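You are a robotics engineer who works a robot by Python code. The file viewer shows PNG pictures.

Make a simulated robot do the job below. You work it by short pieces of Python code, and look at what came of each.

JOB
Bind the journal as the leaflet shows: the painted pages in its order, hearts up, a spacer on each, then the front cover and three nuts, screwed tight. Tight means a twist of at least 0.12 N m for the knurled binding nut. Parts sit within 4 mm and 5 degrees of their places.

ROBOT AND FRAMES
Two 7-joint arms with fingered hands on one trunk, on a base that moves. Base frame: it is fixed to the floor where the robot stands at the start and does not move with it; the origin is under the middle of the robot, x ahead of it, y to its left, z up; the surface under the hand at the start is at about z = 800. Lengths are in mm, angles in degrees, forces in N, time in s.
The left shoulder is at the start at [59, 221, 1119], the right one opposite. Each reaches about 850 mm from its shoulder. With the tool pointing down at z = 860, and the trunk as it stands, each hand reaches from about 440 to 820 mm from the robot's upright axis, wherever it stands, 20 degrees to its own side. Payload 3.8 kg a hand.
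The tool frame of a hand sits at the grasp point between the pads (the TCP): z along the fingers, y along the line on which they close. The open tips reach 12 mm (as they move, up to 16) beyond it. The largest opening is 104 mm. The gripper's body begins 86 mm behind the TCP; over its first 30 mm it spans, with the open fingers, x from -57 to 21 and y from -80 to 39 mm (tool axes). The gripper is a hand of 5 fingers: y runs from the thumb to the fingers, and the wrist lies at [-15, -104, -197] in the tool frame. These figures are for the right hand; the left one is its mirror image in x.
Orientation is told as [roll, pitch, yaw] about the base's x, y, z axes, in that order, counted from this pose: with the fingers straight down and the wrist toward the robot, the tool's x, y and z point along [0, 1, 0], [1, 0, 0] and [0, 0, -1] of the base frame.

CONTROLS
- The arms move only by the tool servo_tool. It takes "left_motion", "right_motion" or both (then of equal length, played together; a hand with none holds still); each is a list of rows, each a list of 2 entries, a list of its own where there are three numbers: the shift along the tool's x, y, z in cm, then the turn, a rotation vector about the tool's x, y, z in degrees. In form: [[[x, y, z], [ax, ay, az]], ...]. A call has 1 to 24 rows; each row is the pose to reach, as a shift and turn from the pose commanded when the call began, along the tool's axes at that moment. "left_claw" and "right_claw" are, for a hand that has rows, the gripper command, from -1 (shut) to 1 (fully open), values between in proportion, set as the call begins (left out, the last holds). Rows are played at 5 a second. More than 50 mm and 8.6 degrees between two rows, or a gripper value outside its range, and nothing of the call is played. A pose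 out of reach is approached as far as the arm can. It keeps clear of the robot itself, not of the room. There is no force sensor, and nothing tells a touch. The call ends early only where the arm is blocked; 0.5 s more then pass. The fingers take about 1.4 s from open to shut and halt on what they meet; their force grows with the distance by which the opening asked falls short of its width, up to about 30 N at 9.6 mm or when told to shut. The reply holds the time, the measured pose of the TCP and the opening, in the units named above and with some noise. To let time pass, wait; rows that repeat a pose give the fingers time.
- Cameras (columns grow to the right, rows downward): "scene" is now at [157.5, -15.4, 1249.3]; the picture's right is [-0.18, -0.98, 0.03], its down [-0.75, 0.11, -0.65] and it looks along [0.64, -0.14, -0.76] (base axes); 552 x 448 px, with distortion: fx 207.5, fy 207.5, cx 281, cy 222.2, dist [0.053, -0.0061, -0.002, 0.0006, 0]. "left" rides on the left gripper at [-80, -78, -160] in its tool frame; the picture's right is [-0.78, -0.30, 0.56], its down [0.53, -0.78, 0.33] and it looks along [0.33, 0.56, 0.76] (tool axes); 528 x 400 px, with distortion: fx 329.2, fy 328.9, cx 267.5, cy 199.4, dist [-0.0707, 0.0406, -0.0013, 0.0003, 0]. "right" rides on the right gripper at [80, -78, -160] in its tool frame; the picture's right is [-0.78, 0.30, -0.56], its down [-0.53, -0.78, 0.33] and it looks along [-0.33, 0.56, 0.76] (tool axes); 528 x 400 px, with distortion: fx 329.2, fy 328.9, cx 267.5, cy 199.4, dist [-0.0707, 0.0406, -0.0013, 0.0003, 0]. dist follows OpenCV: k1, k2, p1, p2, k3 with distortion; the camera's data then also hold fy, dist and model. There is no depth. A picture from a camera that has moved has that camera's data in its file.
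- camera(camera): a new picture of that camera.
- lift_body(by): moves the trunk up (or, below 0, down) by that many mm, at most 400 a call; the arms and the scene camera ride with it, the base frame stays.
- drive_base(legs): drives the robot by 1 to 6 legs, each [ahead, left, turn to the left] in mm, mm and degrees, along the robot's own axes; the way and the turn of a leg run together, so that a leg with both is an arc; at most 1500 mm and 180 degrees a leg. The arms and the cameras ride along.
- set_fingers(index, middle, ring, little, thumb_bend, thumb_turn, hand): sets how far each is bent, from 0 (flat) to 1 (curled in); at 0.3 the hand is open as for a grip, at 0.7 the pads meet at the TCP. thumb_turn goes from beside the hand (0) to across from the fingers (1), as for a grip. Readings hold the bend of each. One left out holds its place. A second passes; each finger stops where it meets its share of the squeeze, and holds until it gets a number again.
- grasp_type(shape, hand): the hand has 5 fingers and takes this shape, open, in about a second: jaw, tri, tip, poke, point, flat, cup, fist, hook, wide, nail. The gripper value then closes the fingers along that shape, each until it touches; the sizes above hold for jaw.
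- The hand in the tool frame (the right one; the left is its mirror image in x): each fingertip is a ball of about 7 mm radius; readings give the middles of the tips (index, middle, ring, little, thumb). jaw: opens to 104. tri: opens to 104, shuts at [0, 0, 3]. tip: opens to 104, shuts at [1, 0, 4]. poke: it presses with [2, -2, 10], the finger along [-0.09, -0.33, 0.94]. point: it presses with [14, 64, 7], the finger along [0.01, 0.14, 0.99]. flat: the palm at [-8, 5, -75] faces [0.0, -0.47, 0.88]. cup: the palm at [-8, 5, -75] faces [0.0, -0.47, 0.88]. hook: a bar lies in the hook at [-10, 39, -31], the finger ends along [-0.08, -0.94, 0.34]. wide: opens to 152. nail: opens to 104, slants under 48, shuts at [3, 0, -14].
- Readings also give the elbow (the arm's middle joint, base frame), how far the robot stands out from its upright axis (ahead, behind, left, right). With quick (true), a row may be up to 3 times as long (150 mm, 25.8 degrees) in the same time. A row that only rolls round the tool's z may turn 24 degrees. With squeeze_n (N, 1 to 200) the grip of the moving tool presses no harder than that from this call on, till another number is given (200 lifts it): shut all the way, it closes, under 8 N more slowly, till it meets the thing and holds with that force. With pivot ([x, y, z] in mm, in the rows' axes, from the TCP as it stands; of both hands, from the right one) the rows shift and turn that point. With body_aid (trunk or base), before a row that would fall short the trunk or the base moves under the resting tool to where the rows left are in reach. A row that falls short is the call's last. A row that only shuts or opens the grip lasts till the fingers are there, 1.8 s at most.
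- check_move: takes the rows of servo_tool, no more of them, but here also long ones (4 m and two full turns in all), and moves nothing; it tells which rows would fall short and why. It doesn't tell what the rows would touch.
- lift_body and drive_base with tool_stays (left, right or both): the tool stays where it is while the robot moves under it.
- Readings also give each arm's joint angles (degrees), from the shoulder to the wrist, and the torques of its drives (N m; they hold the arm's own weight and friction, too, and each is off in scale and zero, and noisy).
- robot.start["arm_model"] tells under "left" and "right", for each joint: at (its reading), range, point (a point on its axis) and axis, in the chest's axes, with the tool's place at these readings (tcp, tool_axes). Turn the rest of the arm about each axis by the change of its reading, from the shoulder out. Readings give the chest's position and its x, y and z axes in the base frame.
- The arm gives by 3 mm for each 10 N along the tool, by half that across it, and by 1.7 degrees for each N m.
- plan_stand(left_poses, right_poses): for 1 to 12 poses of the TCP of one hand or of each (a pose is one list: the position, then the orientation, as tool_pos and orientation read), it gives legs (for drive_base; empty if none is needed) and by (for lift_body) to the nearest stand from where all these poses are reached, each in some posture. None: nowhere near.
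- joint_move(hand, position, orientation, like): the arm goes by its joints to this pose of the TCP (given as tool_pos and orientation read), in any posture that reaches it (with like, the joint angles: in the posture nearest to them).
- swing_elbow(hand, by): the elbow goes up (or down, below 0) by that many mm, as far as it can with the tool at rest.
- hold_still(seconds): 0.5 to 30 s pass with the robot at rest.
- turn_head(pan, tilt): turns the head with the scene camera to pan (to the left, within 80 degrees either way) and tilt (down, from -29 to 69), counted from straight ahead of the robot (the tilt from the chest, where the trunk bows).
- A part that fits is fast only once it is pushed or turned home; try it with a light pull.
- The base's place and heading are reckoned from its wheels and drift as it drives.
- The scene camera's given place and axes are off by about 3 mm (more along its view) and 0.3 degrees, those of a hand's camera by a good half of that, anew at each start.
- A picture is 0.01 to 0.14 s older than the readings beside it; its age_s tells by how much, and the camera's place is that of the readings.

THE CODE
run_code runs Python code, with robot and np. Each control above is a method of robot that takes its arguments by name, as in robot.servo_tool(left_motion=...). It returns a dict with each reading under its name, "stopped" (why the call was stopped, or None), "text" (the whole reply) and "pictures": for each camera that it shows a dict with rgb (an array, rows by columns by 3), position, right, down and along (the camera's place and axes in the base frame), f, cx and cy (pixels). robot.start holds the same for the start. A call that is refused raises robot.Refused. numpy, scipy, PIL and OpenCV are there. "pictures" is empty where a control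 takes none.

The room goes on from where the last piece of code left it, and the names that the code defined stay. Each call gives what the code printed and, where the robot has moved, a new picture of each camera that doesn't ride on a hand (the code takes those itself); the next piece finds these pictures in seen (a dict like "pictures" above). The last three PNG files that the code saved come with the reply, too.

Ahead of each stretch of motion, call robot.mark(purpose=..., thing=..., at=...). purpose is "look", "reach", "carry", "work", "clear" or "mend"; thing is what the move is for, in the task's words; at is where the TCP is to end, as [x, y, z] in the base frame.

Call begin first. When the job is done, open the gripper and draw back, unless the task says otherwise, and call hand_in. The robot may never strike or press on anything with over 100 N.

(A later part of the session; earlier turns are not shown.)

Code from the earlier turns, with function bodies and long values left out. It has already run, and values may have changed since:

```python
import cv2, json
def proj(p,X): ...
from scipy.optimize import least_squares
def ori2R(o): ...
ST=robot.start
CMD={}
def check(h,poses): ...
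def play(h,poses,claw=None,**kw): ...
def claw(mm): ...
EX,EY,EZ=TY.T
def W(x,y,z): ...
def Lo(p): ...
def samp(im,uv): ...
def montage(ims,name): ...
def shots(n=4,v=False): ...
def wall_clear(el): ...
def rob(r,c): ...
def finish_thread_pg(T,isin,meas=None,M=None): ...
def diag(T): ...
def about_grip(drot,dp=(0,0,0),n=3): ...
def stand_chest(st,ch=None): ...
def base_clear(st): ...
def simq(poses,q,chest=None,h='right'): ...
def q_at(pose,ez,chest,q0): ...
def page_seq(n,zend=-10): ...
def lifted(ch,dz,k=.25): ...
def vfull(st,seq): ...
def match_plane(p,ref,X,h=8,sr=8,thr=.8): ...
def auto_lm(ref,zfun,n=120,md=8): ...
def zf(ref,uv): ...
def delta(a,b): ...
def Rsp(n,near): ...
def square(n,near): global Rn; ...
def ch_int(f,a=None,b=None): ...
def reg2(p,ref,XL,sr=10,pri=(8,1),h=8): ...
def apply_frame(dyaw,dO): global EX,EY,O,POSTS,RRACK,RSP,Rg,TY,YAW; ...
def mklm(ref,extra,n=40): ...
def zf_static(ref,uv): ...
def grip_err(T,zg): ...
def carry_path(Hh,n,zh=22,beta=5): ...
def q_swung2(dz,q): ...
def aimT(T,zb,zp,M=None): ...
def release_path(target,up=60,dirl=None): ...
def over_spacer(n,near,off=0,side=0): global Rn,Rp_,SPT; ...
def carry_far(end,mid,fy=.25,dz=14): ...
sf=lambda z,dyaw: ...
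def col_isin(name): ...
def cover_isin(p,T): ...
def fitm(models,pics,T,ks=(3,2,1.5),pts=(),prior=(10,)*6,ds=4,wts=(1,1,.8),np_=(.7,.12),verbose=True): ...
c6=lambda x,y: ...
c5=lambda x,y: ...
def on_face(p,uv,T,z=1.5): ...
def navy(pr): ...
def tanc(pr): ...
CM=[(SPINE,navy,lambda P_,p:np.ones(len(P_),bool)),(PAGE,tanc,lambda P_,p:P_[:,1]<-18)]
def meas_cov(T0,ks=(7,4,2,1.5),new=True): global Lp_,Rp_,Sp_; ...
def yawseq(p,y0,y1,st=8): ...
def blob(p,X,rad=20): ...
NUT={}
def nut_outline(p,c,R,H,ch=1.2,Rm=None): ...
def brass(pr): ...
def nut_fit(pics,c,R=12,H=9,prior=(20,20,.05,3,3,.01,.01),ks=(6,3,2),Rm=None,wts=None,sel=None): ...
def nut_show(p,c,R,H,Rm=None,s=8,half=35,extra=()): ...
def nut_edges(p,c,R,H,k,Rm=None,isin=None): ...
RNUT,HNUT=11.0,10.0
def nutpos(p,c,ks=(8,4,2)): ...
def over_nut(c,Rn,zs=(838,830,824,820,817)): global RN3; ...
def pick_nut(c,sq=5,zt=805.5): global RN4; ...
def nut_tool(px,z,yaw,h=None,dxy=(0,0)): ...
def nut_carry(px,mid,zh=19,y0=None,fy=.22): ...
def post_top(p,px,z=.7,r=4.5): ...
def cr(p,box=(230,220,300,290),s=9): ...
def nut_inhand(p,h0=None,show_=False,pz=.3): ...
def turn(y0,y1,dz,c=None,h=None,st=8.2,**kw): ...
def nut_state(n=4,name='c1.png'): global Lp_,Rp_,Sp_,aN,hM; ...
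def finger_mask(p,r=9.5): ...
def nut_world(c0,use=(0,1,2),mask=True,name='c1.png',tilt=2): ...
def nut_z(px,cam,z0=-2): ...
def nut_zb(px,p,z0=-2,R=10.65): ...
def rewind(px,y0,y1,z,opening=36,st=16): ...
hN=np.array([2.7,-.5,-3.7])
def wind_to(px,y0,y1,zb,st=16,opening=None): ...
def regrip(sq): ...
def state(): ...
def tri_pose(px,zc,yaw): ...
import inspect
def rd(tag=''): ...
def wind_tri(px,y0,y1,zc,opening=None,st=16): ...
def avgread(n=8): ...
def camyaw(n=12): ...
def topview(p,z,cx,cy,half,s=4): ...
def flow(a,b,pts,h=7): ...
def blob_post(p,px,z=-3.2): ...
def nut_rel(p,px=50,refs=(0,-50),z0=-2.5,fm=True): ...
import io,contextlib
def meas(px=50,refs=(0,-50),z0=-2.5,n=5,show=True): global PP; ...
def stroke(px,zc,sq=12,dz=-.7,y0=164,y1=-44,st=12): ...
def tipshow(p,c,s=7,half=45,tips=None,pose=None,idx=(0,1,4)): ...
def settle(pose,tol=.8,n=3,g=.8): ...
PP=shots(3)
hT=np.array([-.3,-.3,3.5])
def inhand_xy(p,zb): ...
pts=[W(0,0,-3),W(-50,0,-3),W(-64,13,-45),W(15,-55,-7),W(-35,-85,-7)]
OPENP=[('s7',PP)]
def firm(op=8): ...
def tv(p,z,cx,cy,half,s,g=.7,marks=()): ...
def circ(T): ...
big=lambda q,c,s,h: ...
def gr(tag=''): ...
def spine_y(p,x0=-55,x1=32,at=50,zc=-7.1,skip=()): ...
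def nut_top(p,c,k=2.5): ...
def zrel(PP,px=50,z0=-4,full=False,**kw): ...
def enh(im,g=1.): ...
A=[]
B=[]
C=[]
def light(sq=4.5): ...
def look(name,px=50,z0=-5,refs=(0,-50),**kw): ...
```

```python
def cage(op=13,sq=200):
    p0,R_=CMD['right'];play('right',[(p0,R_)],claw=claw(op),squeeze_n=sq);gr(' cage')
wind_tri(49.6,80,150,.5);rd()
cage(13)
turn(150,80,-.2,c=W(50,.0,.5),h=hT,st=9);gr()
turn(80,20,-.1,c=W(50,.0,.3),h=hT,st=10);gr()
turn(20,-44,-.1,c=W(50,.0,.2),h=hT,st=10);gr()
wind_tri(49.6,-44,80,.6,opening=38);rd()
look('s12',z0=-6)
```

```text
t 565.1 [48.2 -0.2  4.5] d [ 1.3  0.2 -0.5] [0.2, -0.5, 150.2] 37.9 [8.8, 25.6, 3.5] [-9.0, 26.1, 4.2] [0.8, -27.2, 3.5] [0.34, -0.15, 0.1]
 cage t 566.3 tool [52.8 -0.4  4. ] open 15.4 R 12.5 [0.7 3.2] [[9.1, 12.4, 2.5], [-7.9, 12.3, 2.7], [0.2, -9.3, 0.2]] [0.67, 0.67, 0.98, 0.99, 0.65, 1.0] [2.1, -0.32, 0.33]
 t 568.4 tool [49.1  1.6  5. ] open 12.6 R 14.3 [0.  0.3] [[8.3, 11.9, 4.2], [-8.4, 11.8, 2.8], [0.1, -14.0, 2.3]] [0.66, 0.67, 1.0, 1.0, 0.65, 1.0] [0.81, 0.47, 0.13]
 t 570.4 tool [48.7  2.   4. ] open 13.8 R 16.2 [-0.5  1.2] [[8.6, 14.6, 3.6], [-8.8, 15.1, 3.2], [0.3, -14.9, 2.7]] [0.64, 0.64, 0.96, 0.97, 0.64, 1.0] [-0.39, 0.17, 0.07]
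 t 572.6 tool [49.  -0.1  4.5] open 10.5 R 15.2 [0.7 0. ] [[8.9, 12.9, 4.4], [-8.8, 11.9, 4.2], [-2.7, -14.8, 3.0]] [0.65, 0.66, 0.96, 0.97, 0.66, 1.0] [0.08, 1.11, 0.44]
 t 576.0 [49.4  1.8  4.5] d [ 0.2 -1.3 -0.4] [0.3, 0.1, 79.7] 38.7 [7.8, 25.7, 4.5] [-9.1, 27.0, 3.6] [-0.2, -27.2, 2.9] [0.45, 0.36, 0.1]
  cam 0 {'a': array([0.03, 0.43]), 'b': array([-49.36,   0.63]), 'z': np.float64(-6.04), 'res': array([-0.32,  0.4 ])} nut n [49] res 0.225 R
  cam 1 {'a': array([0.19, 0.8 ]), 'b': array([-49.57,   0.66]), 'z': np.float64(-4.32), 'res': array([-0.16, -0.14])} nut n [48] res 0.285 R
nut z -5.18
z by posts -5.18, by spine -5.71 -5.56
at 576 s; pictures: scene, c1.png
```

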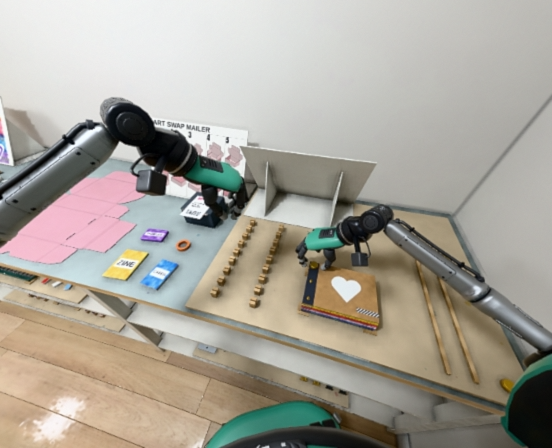

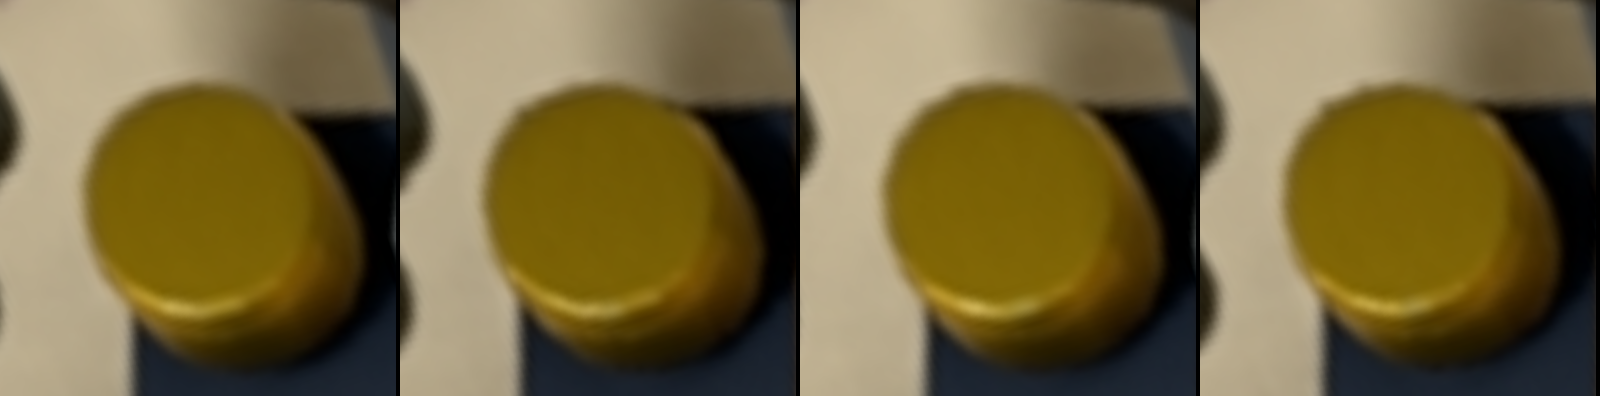

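```python
def cycle(px,zc,y0=160,y1=-44,op=13,sq=7,st=13,back=None,zc2=None,oo=35):
    cage(op,sq);turn(y0,y1,-.2,c=W(px+.3,.0,zc),h=hT,st=st);gr('  end')
    if back is not None: wind_tri(px,y1,back,zc if zc2 is None else zc2,opening=oo,st=17)
wind_tri(49.6,80,160,.4);rd()
cycle(49.7,.4,back=160);cycle(49.7,.3,back=160);cycle(49.7,.2,back=80,oo=38,zc2=.6)
look('s13',z0=-6.5)
```

```text
t 577.7 [48.1 -0.7  4.5] d [ 1.4  0.5 -0.6] [0.1, -0.2, 160.2] 38.7 [9.6, 25.4, 4.3] [-9.1, 27.0, 3.6] [-0.2, -27.2, 2.9] [0.57, -0.06, 0.1]
 cage t 579.1 tool [49.4  0.1  3.1] open 16.4 R 13.7 [0.5 1. ] [[9.0, 11.7, 3.5], [-9.0, 10.9, 2.8], [0.3, -12.7, 1.3]] [0.68, 0.68, 0.97, 0.98, 0.62, 1.0] [1.06, -0.28, 0.28]
  end t 582.9 tool [50.6  1.2  4.9] open 10.6 R 14.3 [ 0.7 -0.3] [[9.0, 11.4, 4.7], [-8.3, 10.8, 3.5], [0.6, -14.6, 2.2]] [0.66, 0.67, 0.96, 0.97, 0.65, 1.0] [-0.23, 0.07, 0.14]
 cage t 588.5 tool [50.1 -0.5  4.8] open 19.0 R 15.1 [0.9 2.5] [[9.2, 15.2, 3.2], [-9.6, 13.4, 2.8], [0.1, -12.6, 2.3]] [0.65, 0.66, 1.0, 1.0, 0.64, 1.0] [1.24, -0.32, 0.18]
  end t 592.3 tool [48.8  2.6  4.7] open 13.2 R 15.7 [1.4 1.2] [[8.7, 15.0, 3.9], [-8.9, 13.0, 3.8], [0.6, -14.5, 3.3]] [0.63, 0.65, 0.97, 0.98, 0.65, 1.0] [-0.54, -0.05, 0.14]
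 cage t 597.4 tool [50.  -0.2  3.8] open 18.9 R 14.2 [-0.1  1.3] [[7.6, 13.2, 2.5], [-9.3, 12.1, 2.8], [0.1, -12.9, 0.7]] [0.67, 0.67, 1.0, 1.0, 0.62, 1.0] [1.33, -0.35, 0.3]
  end t 601.2 tool [49.3  2.1  4.4] open 12.4 R 15.3 [1.3 0.1] [[8.7, 13.5, 4.0], [-8.8, 11.6, 4.1], [0.3, -15.1, 2.8]] [0.66, 0.66, 0.98, 0.99, 0.65, 1.0] [0.15, 0.2, 0.08]
  cam 0 {'a': array([ 0.59, -0.15]), 'b': array([-49.08,   0.12]), 'z': np.float64(-5.27), 'res': array([-0.31,  0.4 ])} nut n [48] res 0.26 R,
  cam 1 {'a': array([0.18, 0.04]), 'b': array([-49.62,  -0.04]), 'z': np.float64(-4.36), 'res': array([-0.13, -0.12])} nut n [48] res 0.285 R
nut z -4.81
z by posts -4.81, by spine -5.42 -5.18
at 604 s; pictures: scene, c1.png
```

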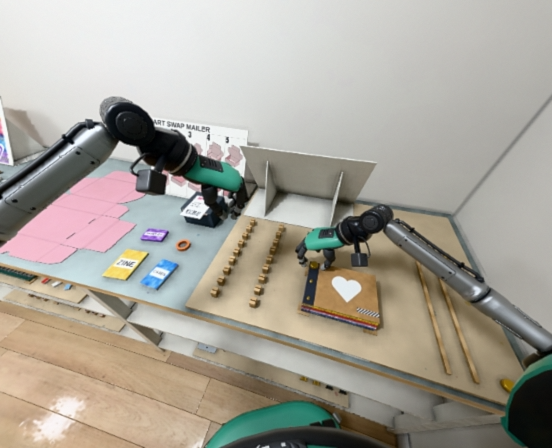

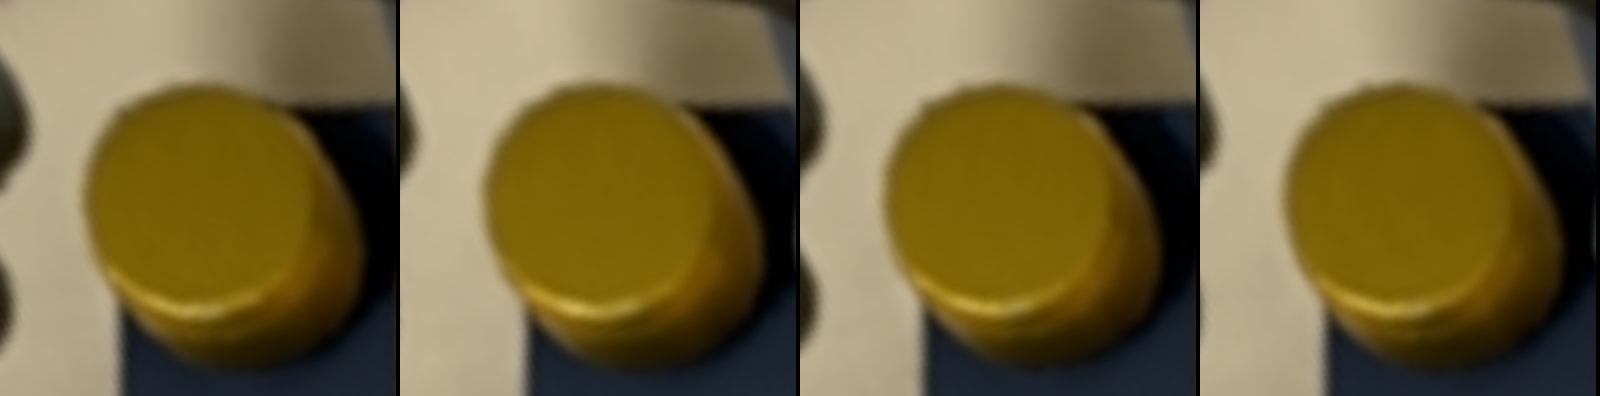

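```python
hT=np.array([0.,0,3.5])
def brisk(px,zc,y0=124,y1=-44,op=6,st=21,sq=200):
    n=int(np.ceil(abs(y1-y0)/st));c=W(px+.3,0,zc);ps=[(c-ori2R([0,0,y])@hT,ori2R([0,0,y])) for y in np.linspace(y0,y1,n+1)[1:]]
    Q,E,t=simq(ps,ST['right_joint angles']);print(t);assert min(wall_clear(e) for e in E)>30,t
    t2=check('right',ps);assert 'every' in t2,t2
    t0=ST['time'];play('right',ps,claw=claw(op),squeeze_n=sq);gr('brisk %.1f s'%(ST['time']-t0));camyaw(1)
n=3;c0=CMD['right'][0]+CMD['right'][1]@hT;c1=W(50,0,-.2)
play('right',[(c0+(c1-c0)*f-ori2R([0,0,80+44*f])@hT,ori2R([0,0,80+44*f])) for f in np.linspace(0,1,5)[1:]],claw=claw(30));rd()
brisk(49.7,-.2)
Q1=shots(3);c=W(49.8,.2,-5.3);im=big(Q1[0],c,6,45)
wind_tri(49.7,-44,80,.6,opening=38);rd()
look('s14',z0=-5.8);montage([im],'c2.png')
```

```text
t 605.6 [49.6  2.1  4.3] d [ 0.4 -2.1 -1. ] [0.2, -0.1, 123.9] 31.5 [7.8, 22.9, 3.6] [-8.9, 21.5, 4.1] [-0.4, -23.6, 2.5] [0.61, -0.13, 0.11]
wall 61 table 81 err 0.0 min|j6| 64 margin [75, 28, 117, 20, 84, 1, 96] maxdq 26
OFF 8.1 0.4 time: 607.9
left_tool_pos: [471.0, 146.1, 1062.5]
left_orientation: [7.2, 0.8, -59.9]
left_opening: 4.8
left_shape: jaw
left_bend: [0.68, 0.68, 0.68, 0.68, 0.68, 1.0]
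left_fingertips: [[-5.9, 9.1, 4.0], [10.9, 9.9, 4.3], [27.7, 9.9, -1.3], [42.8, 12.4, -11.7], [-0.2, -10.1, 2.5]]
left_joint angles: [67.1, 35.9, -51.7, 105.7, 80.5, -79.6, -22.8]
left_joint torques: [13.51, 0.3, 7.53, 1.81, 0.29, 0.71, -0.04]
left_elbow: [161.9, 392.2, 1128.5]
right_tool_pos: [517.4, -61.5, 876.6]
right_orientation: [0.0, -0.4, -44.0]
right_opening: 5.5
right_shape: tri
right_bend: [0.7, 0.71, 1.0, 1.0, 0.67, 1.0]
right_fingertips: [[9.1, 6.5, 3.2], [-8.9, 5.3, 1.2], [-25.6, -6.2, -64.8], [-35.6, -7.5, -69.0], [-10.3, -5.2, -1.1]]
right_joint angles: [17.0, 7.8, -27.9, 110.6, -27.4, -116.1, 77.5]
right_joint torques: [3.05, -3.05, -1.02, 0.91, 2.69, 0.73, 0.39]
right_elbow: [241.8, -235.1, 945.3]
right joints allow a turn about the tool's z of: [20.0, -290.0]
trunk travel left (down, up): [-296.0, 160.0]
robot x, y, heading: [46.7, -44.8, 20.1]
stands out: [525.0, 382.0, 451.0, 310.0]
chest position: [33.8, -50.7, 1224.1]
chest axes: [[0.9366, 0.3438, -0.0672], [-0.3445, 0.9388, 0.0], [0.0631, 0.0232, 0.9977]]
head pan, tilt: [-10.4, 39.5]
brisk 2.3 s t 607.9 tool [51.2 -1.9 11.1] open 5.5 R 11.6 [ 0.6 -1.3] [[9.1, 6.5, 3.2], [-8.9, 5.3, 1.2], [-10.3, -5.2, -1.1]] [0.7, 0.71, 1.0, 1.0, 0.67, 1.0] [2.69, 0.73, 0.39]
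  rot in tool axes [ 0.08  0.06 -0.01] sd [0. 0. 0.] pos sd [0. 0. 0.]
 t 611.4 [47.5  4.1  3.3] d [ 2.5 -4.   0.8] [0.2, 0.3, 79.5] 38.3 [9.3, 25.7, 4.0] [-9.4, 25.7, 4.0] [0.1, -27.3, 3.0] [-0.22, -0.08, -0.07]
  cam 0 {'a': array([ 0.58, -0.18]), 'b': array([-48.91,  -0.11]), 'z': np.float64(-6.01), 'res': array([-0.25,  0.33])} nut n [48] res 0.21 R,
  cam 1 {'a': array([-0.42,  0.68]), 'b': array([-50.08,   0.13]), 'z': np.float64(-3.24), 'res': array([-0.88, -0.79])} nut n [47] res 0.23 R,
nut z -4.62
z by posts -4.62, by spine -4.88 -4.67
at 611 s; pictures: scene, c1.png, c2.png
```

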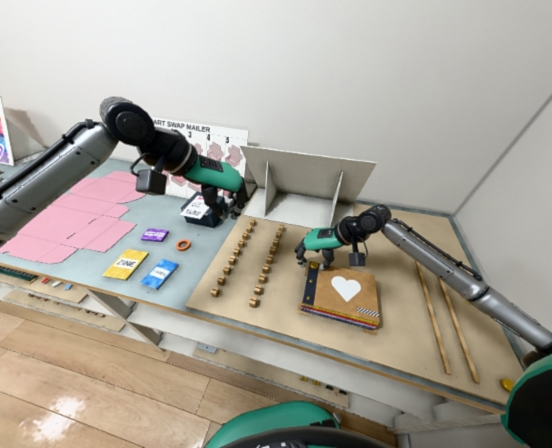

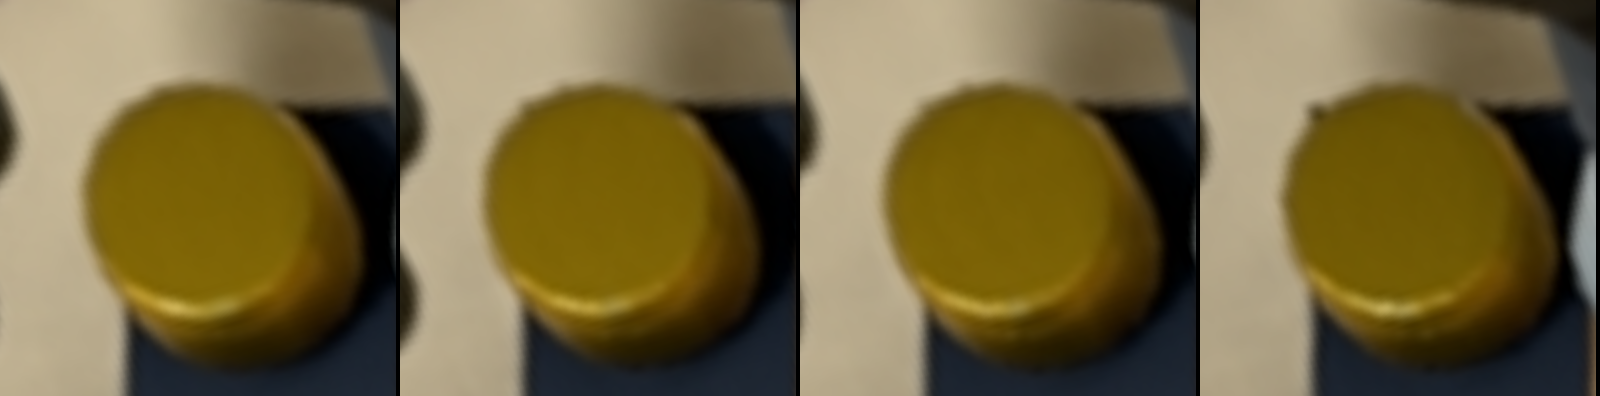

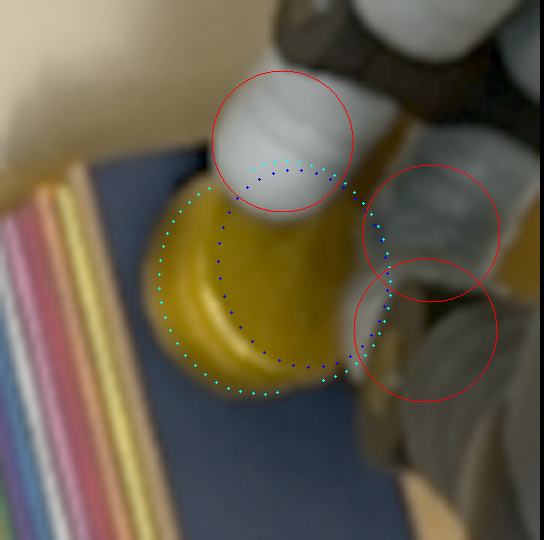

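```python
c=W(49.8,.2,-5.3)
for q in PP: q['_n']=None
montage([big(PP[0],c,5,65),big(PP[1],c,8,40)],'c1.png')
a=OPENP[-2][1][1]['rgb'][0:160,330:490];b=PP[1]['rgb'][0:160,330:490]
montage([cv2.resize(i,None,fx=4,fy=4,interpolation=cv2.INTER_CUBIC) for i in (a,b)],'c2.png')
print([o[1] for o in flow(OPENP[-2][1][1],PP[1],pts)]);print(ST['right_joint torques'],ST['right_joint angles'],ST['right_elbow'],wall_clear(np.array(ST['right_elbow'])))
```

```text
[[0.56, 0.28], [0.54, 0.12], [0.21, 0.01], [-0.12, 0.66], [-0.49, 0.44]]
[3.55, 7.05, 2.93, 1.16, -0.22, -0.08, -0.07] [19.4, 46.4, -25.2, 110.4, 66.4, -67.8, -28.6] [294.3, -406.0, 1025.2] 72.57249999999999
at 611 s; pictures: c1.png, c2.png
```

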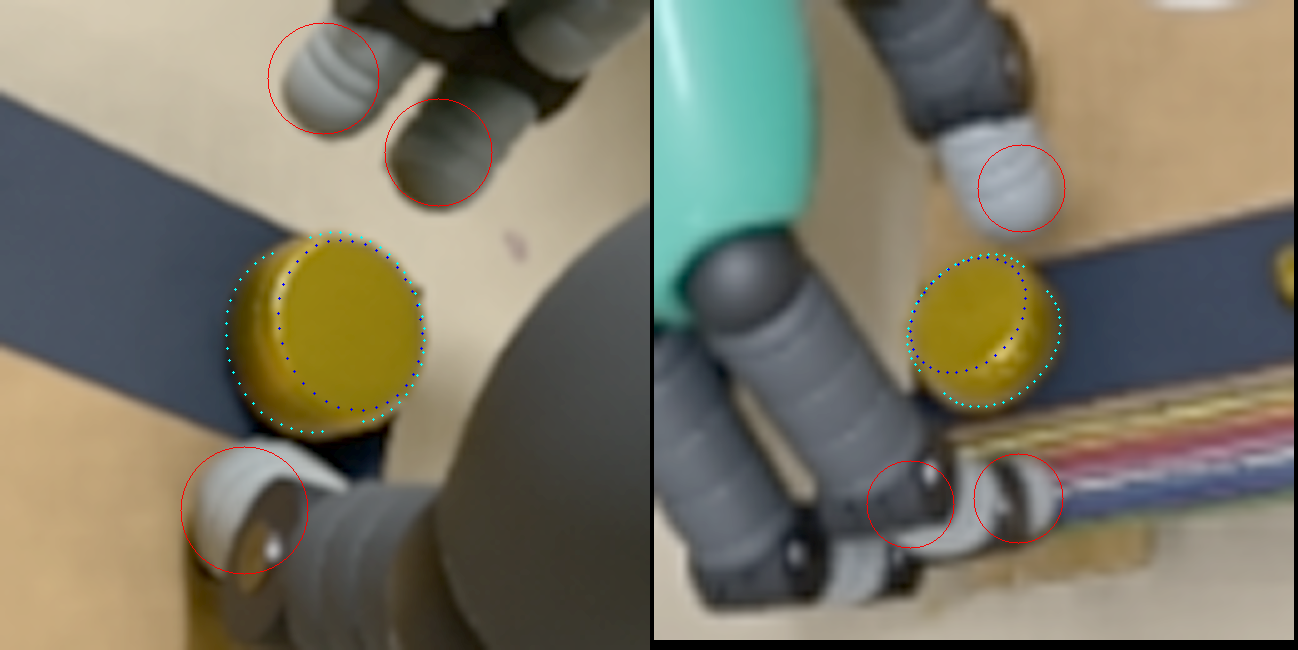

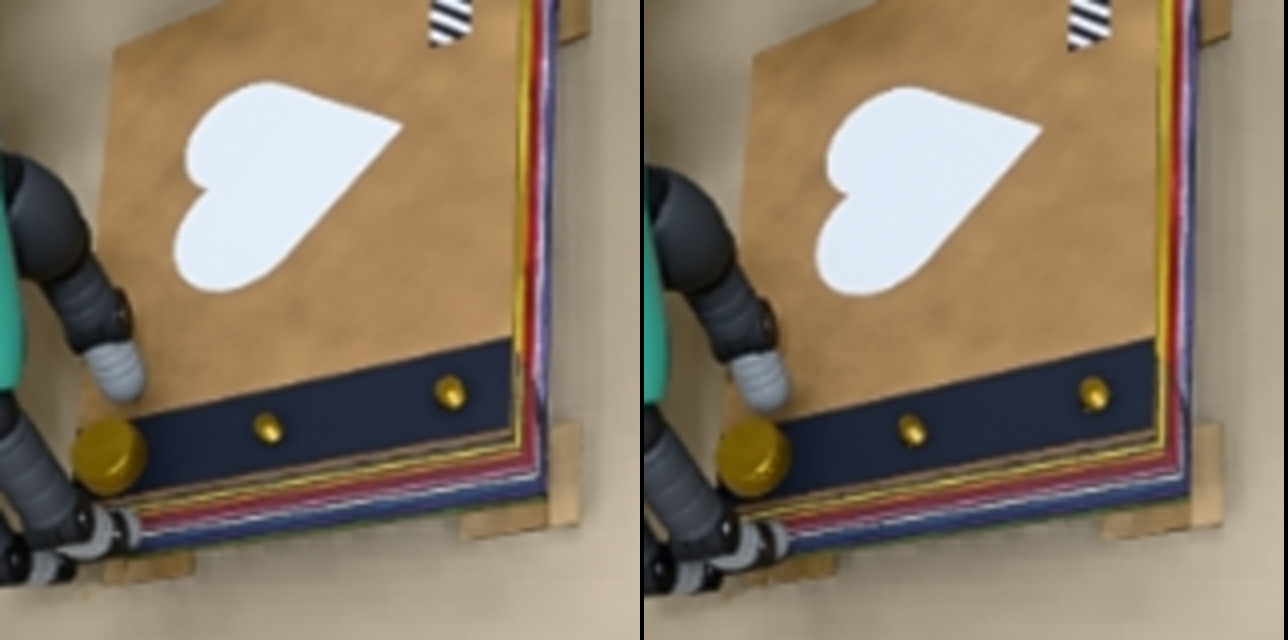

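```python
def top_disc(p,px,z):
    b=blob_post(p,px);cam=Lo(p['position']);g=b+(b-cam)*((z-b[2])/(b[2]-cam[2]))   # blob on plane z
    v=-(b-cam)[:2]/(b-cam)[2];c=g[:2]+v*5
    s=20;im=topview(p,z,c[0],c[1],7,s).astype(float);return im,c
ims=[];q=OPENP[-2][1][0]
for px in (0,-50):
    im,c=top_disc(q,px,3.3);print(px,c);im=(255*(im/255)**.8).astype(np.uint8).copy();im=cv2.resize(im,None,fx=2,fy=2);cv2.drawMarker(im,(280,280),(255,0,0),cv2.MARKER_CROSS,12,1);cv2.circle(im,(280,280),98,(255,0,0),1);ims.append(im)
c=nut_top(q,W(50,0,-6.7))[0];print(c,Lo(q['position']))
im=topview(q,3.3,c[0],c[1],14,20).copy();cv2.circle(im,(280,280),200,(255,0,0),1);ims.append(im)
montage(ims,'c1.png')
```

```text
0 [ 0.24 -0.77]
-50 [-48.98  -0.5 ]
[51.08  0.8  -6.7 ] [-37.69 -68.77 164.69]
at 611 s; pictures: c1.png
```

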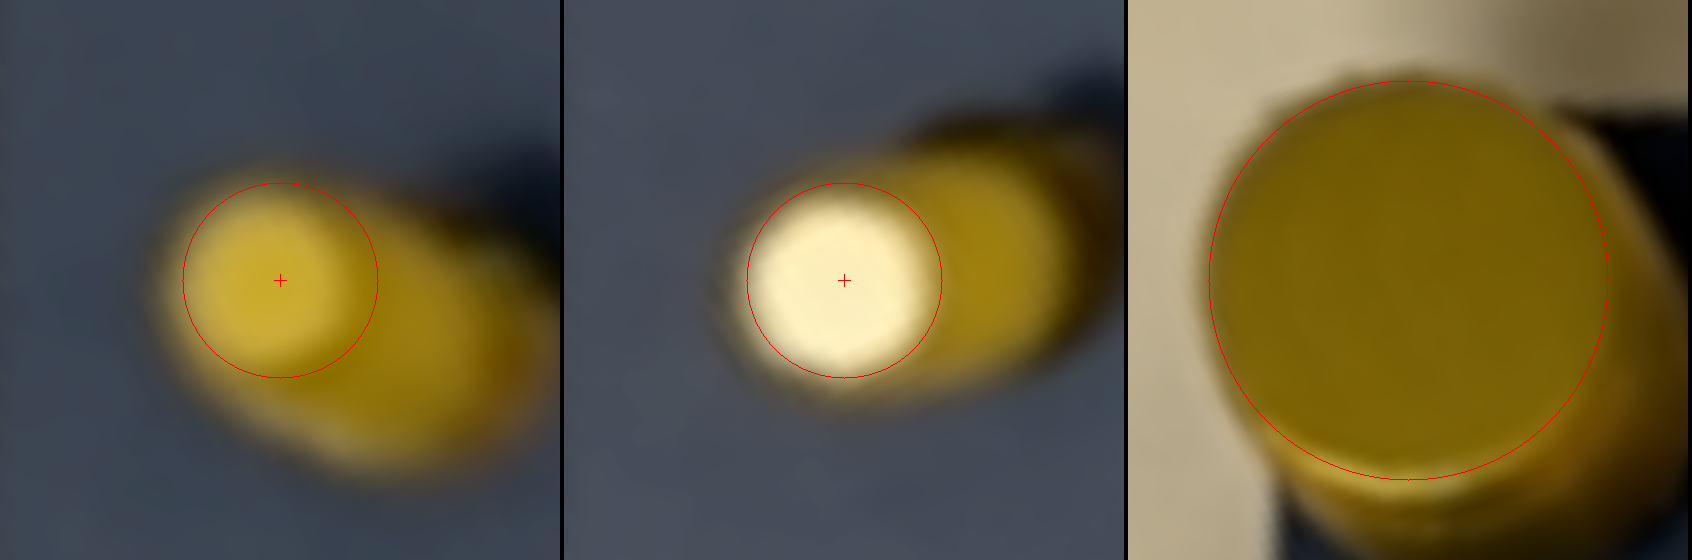

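```python
def pre(px,y0,y1,zc,op=28,st=14):
    c0=CMD['right'][0]+CMD['right'][1]@hT;c1=W(px+.3,0,zc);n=max(3,int(np.ceil(abs(y1-y0)/st)))
    play('right',[(c0+(c1-c0)*f-ori2R([0,0,y0+(y1-y0)*f])@hT,ori2R([0,0,y0+(y1-y0)*f])) for f in np.linspace(0,1,n+1)[1:]],claw=claw(op),squeeze_n=200);rd()
pre(49.6,80,116,.3)
brisk(49.6,-.6,y0=116,y1=-16,op=9,st=22)
Q1=shots(3);c=W(49.8,.2,-5.3)
print(blob_post(Q1[1],0).round(2),blob_post(Q1[1],-50).round(2))
montage([big(Q1[0],c,6,45),big(Q1[1],c,10,27)],'c1.png')
```

```text
t 612.6 [50.6  2.1  2.4] d [-0.7 -2.1  1.4] [-0.1, -0.4, 115.4] 26.2 [8.3, 20.6, 3.6] [-8.9, 13.8, 2.2] [4.3, -14.6, 1.1] [0.17, 0.13, -0.21]
wall 62 table 84 err 0.0 min|j6| 64 margin [76, 44, 117, 20, 88, 13, 108] maxdq 28
brisk 1.7 s t 614.3 tool [56.4  2.4  1.3] open 6.9 R 25.7 [ -7.9 -18.2] [[7.2, 2.6, 0.7], [-8.3, 7.5, 1.3], [-10.2, 7.4, -6.1]] [0.72, 0.7, 1.0, 1.0, 0.75, 1.0] [4.55, -1.57, -0.07]
  rot in tool axes [-0.29  0.41  0.15] sd [0. 0. 0.] pos sd [0. 0. 0.]
[-0.63  1.13 -3.2 ] [-50.57   1.09  -3.2 ]
at 614 s; pictures: scene, c1.png
```

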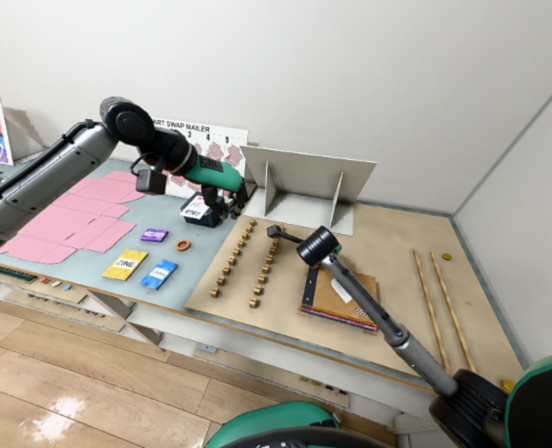

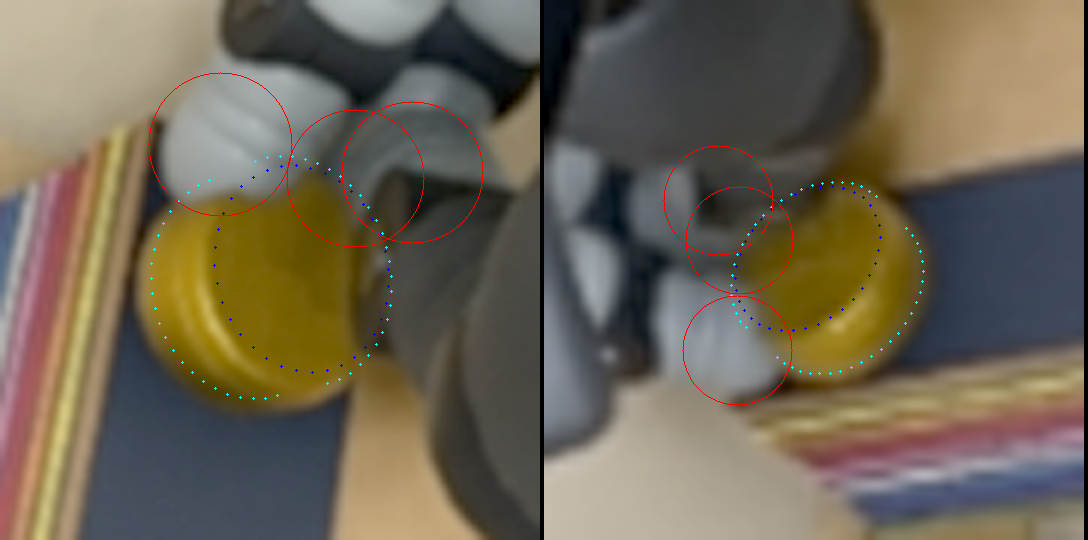

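```python
robot.mark(purpose="clear",thing="knurled binding nut on the far post",at=list(W(50,0,40)))
p0,R_=CMD['right']
play('right',[(p0+EZ*z_,R_) for z_ in (3,8,14,22,32,40)],claw=claw(40),squeeze_n=200);rd();print(ST['right_joint torques'])
PP=shots(6);c=W(49.8,.2,-5.3)
print(blob_post(PP[1],0).round(2),blob_post(PP[1],-50).round(2))
montage([big(PP[0],c,6,45),big(PP[1],c,10,27),cv2.resize(PP[1]['rgb'][0:160,330:490],None,fx=3.4,fy=3.4,interpolation=cv2.INTER_CUBIC)],'c1.png')
print(NUT,hN)
```

```text
OFF 9.3 0.5 time: 616.0
left_tool_pos: [473.1, 147.1, 1059.4]
left_orientation: [7.1, 0.9, -59.7]
left_opening: 4.8
left_shape: jaw
left_bend: [0.68, 0.68, 0.68, 0.68, 0.68, 1.0]
left_fingertips: [[-5.9, 9.1, 4.0], [10.9, 9.9, 4.3], [27.7, 9.9, -1.3], [42.8, 12.4, -11.7], [-0.2, -10.1, 2.5]]
left_joint angles: [67.2, 35.9, -51.6, 105.8, 80.6, -79.6, -22.8]
left_joint torques: [13.77, 0.15, 6.92, 1.76, 0.17, 0.67, -0.03]
left_elbow: [159.8, 393.9, 1128.9]
right_tool_pos: [515.7, -55.7, 899.9]
right_orientation: [0.0, 0.5, -16.2]
right_opening: 47.1
right_shape: tri
right_bend: [0.55, 0.55, 0.95, 0.96, 0.47, 0.99]
right_fingertips: [[9.0, 26.7, 4.1], [-9.0, 27.8, 4.1], [-25.3, -7.1, -55.2], [-36.1, -8.0, -62.4], [3.3, -33.8, 3.2]]
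right_joint angles: [14.5, 17.3, -27.2, 122.1, -12.9, -106.6, 58.9]
right_joint torques: [6.96, 1.42, 3.76, 6.19, -0.51, 0.25, 0.1]
right_elbow: [252.9, -286.3, 951.3]
right joints allow a turn about the tool's z of: [40.0, -260.0]
trunk travel left (down, up): [-296.0, 160.0]
robot x, y, heading: [46.2, -44.5, 20.1]
stands out: [527.0, 382.0, 450.0, 359.0]
chest position: [35.9, -49.8, 1225.4]
chest axes: [[0.9362, 0.3445, -0.0696], [-0.3453, 0.9385, 0.0006], [0.0656, 0.0235, 0.9976]]
head pan, tilt: [-10.4, 39.4]
 t 616.0 [49.1  3.7 34.4] d [0. 0. 0.] [0.0, 0.5, -16.2] 47.1 [9.0, 26.7, 4.1] [-9.0, 27.8, 4.1] [3.3, -33.8, 3.2] [-0.51, 0.25, 0.1]
[6.96, 1.42, 3.76, 6.19, -0.51, 0.25, 0.1]
[ 1.32 -2.26 -3.2 ] [-44.46  -2.97  -3.2 ]
{'n1': array([ 335., -469.,  816.]), 'n2': array([ 665.66, -478.65,  816.  ]), 'n3': array([ 857., -502.,  816.])} [ 2.7 -0.5 -3.7]
at 616 s; pictures: scene, c1.png
```

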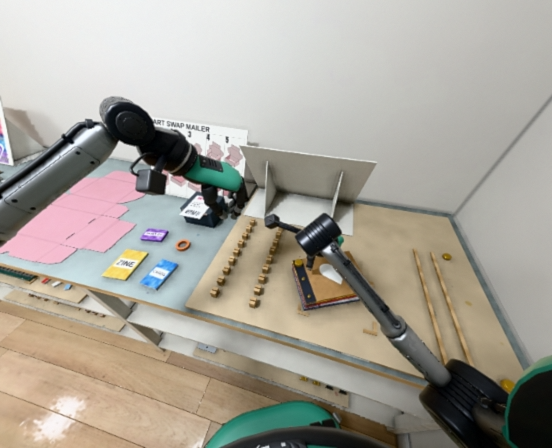

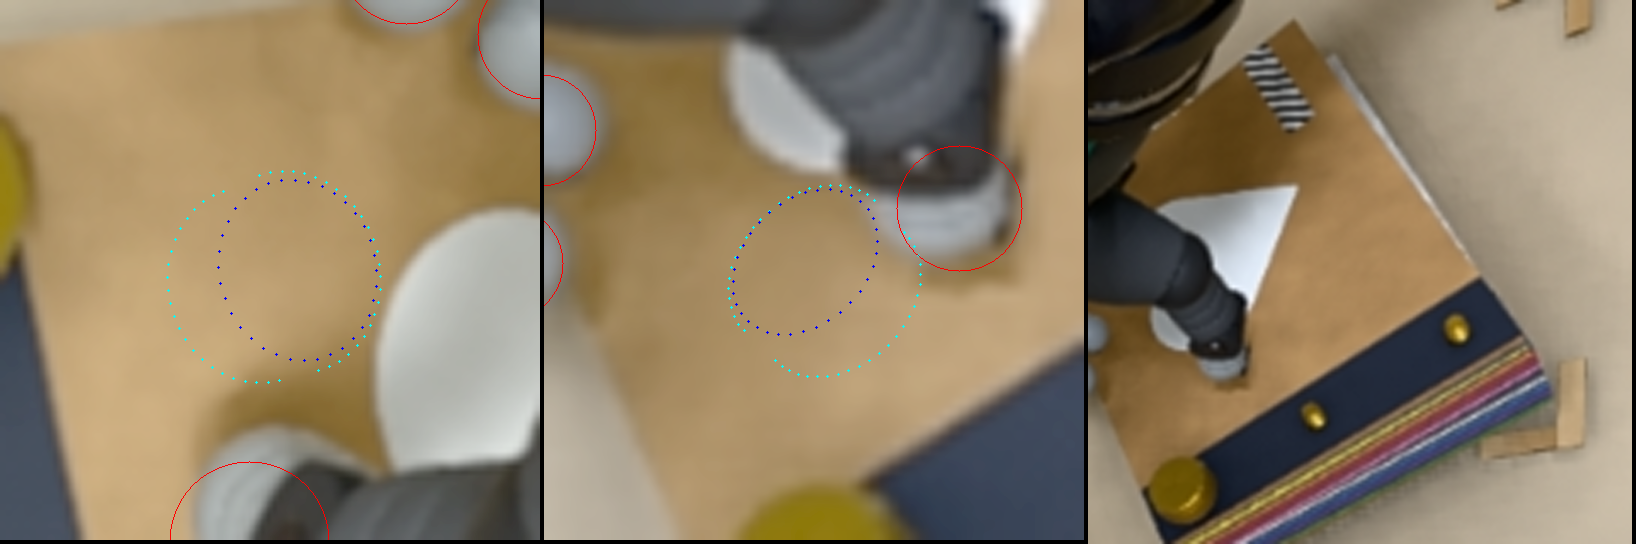

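```python
robot.mark(purpose="mend",thing="the journal",at=list(W(50,0,5)))
PP=shots(6)
up=lambda im,s:cv2.resize(im,None,fx=s,fy=s,interpolation=cv2.INTER_CUBIC)
montage([up(PP[0]['rgb'],2.4)],'c1.png');montage([up(PP[1]['rgb'][0:220,270:528],5)],'c2.png');montage([up(PP[2]['rgb'][215:355,260:420],8)],'c3.png')
```

```text
at 616 s; pictures: c1.png, c2.png, c3.png
```

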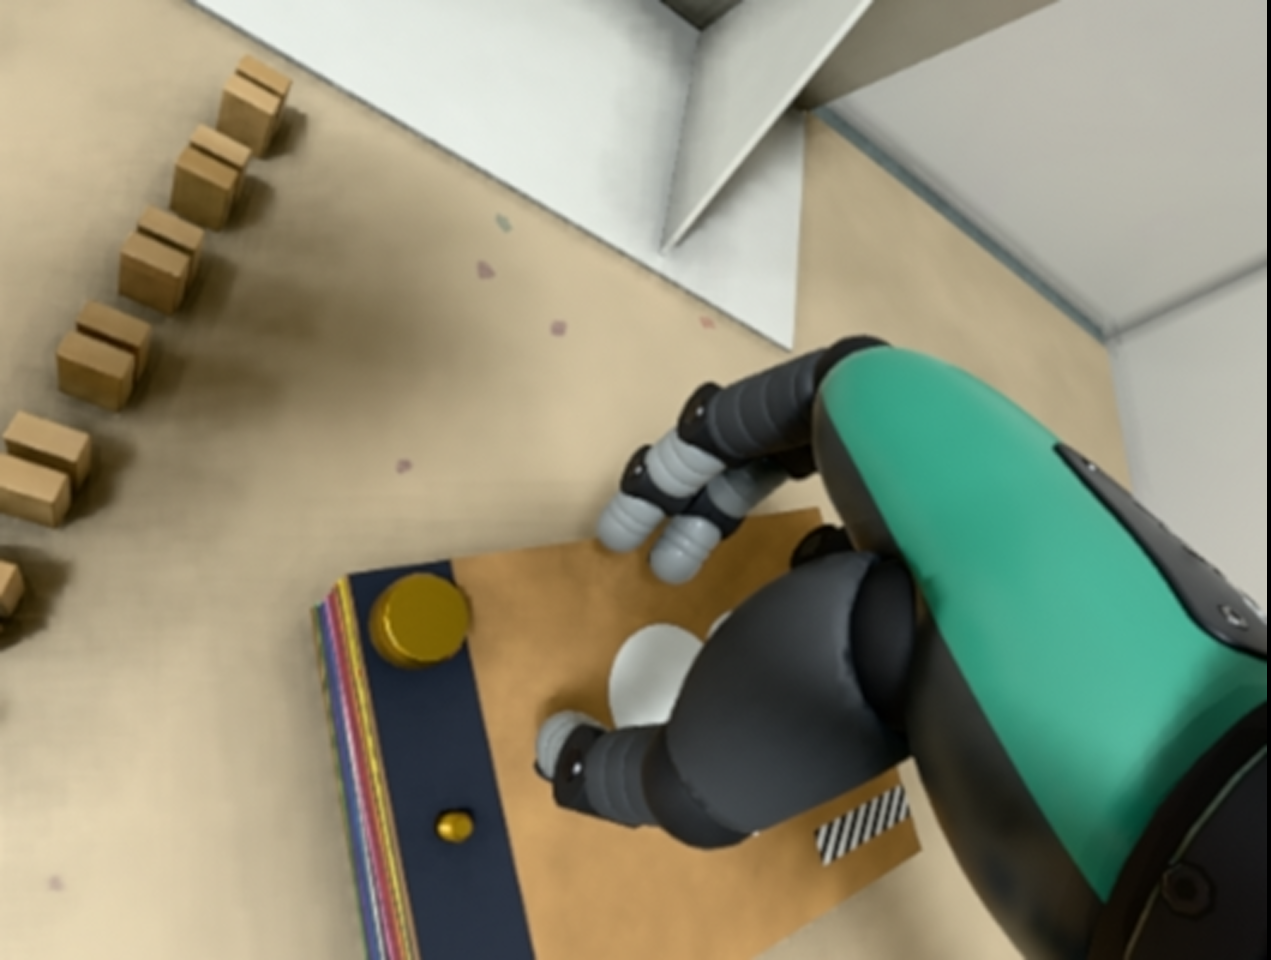

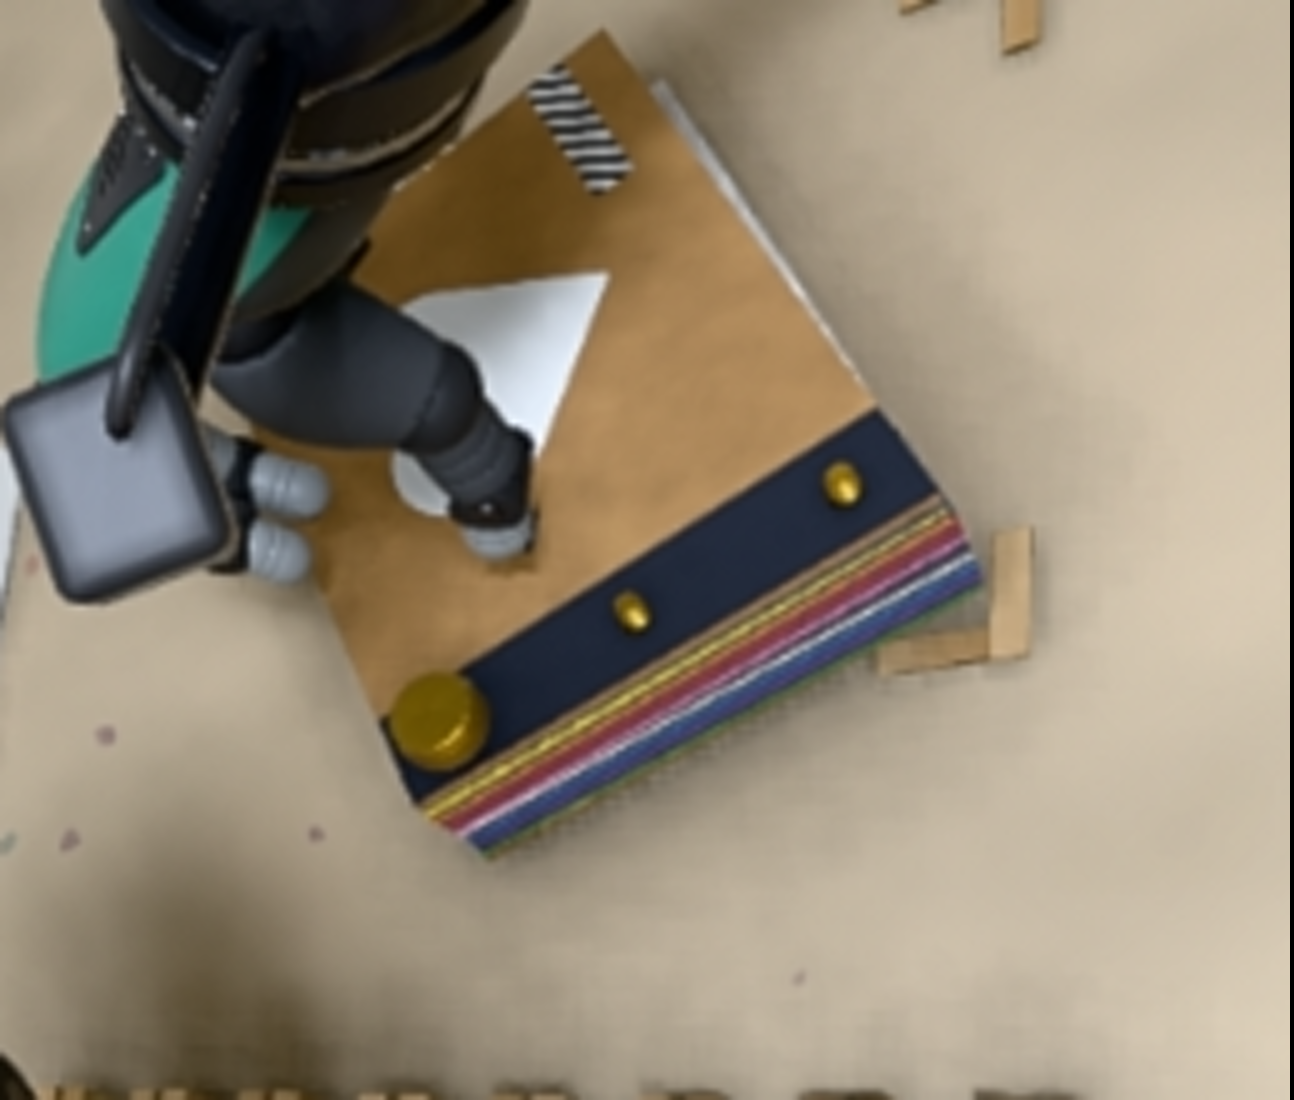

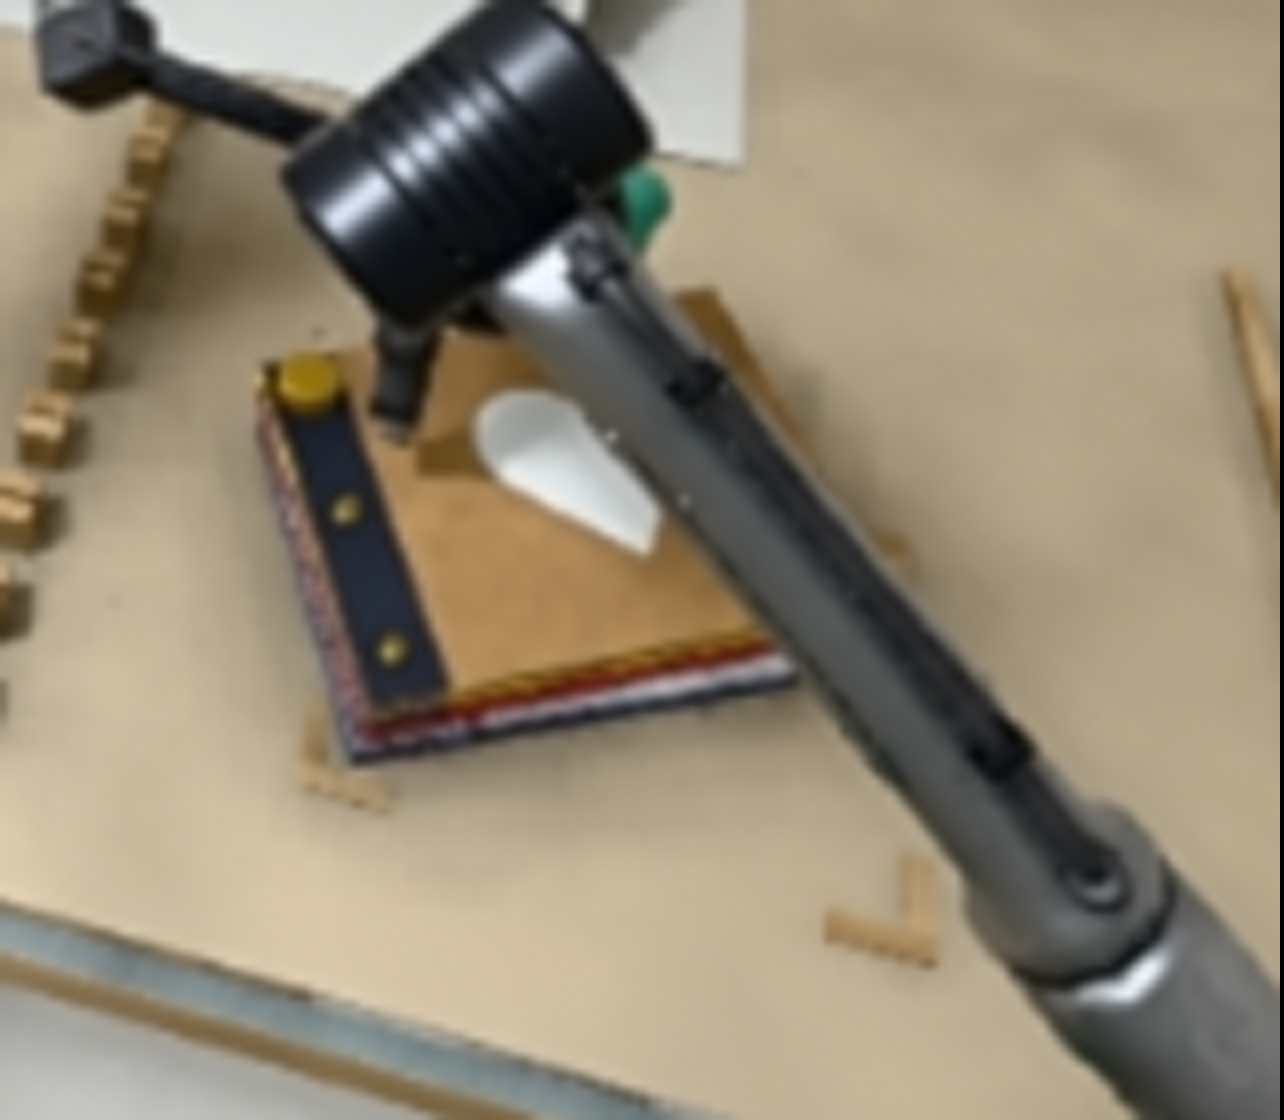

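```python
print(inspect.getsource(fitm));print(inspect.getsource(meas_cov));print(type(CM));print(CM if not isinstance(CM,dict) else {k:(np.shape(v)) for k,v in CM.items()})
old=OPENP[-2][1]
montage([tv(old[2],-7.1,0,-70,105,3.5,g=1),tv(old[1],-7.1,0,-70,105,3.5,g=1)],'c1.png')
montage([tv(PP[2],0,15,-55,115,3,g=1),tv(PP[1],0,15,-55,115,3,g=1)],'c2.png')
```

```text
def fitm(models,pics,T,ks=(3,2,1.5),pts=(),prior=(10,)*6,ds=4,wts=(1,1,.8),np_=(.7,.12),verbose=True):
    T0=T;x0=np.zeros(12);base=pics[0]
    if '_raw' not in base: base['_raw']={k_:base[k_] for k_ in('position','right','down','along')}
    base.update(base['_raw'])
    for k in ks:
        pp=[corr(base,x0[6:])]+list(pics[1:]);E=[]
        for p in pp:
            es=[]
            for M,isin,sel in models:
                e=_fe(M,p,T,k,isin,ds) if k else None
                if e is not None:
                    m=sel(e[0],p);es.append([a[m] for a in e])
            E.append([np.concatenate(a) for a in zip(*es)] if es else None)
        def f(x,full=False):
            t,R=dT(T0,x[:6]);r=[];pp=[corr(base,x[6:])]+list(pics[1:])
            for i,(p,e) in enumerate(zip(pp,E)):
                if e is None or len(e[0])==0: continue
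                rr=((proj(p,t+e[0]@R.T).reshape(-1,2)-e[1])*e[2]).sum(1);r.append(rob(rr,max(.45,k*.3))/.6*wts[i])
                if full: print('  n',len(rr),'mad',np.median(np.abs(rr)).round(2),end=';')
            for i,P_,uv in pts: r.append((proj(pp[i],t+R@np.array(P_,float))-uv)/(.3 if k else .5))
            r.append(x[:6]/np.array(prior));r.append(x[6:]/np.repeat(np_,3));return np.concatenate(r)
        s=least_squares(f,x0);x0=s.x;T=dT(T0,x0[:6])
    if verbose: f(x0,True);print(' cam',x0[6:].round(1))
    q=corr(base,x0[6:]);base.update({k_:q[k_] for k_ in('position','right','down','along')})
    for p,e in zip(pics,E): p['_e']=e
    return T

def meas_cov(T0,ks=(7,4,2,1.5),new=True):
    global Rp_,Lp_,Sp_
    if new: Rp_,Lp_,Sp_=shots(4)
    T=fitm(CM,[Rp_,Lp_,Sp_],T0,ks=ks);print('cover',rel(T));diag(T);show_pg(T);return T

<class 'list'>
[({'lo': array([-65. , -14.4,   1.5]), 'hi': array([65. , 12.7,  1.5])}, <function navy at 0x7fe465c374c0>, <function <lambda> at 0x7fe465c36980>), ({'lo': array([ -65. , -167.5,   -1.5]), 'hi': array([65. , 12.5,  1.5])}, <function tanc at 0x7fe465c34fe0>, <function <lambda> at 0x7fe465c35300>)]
at 616 s; pictures: c1.png, c2.png
```

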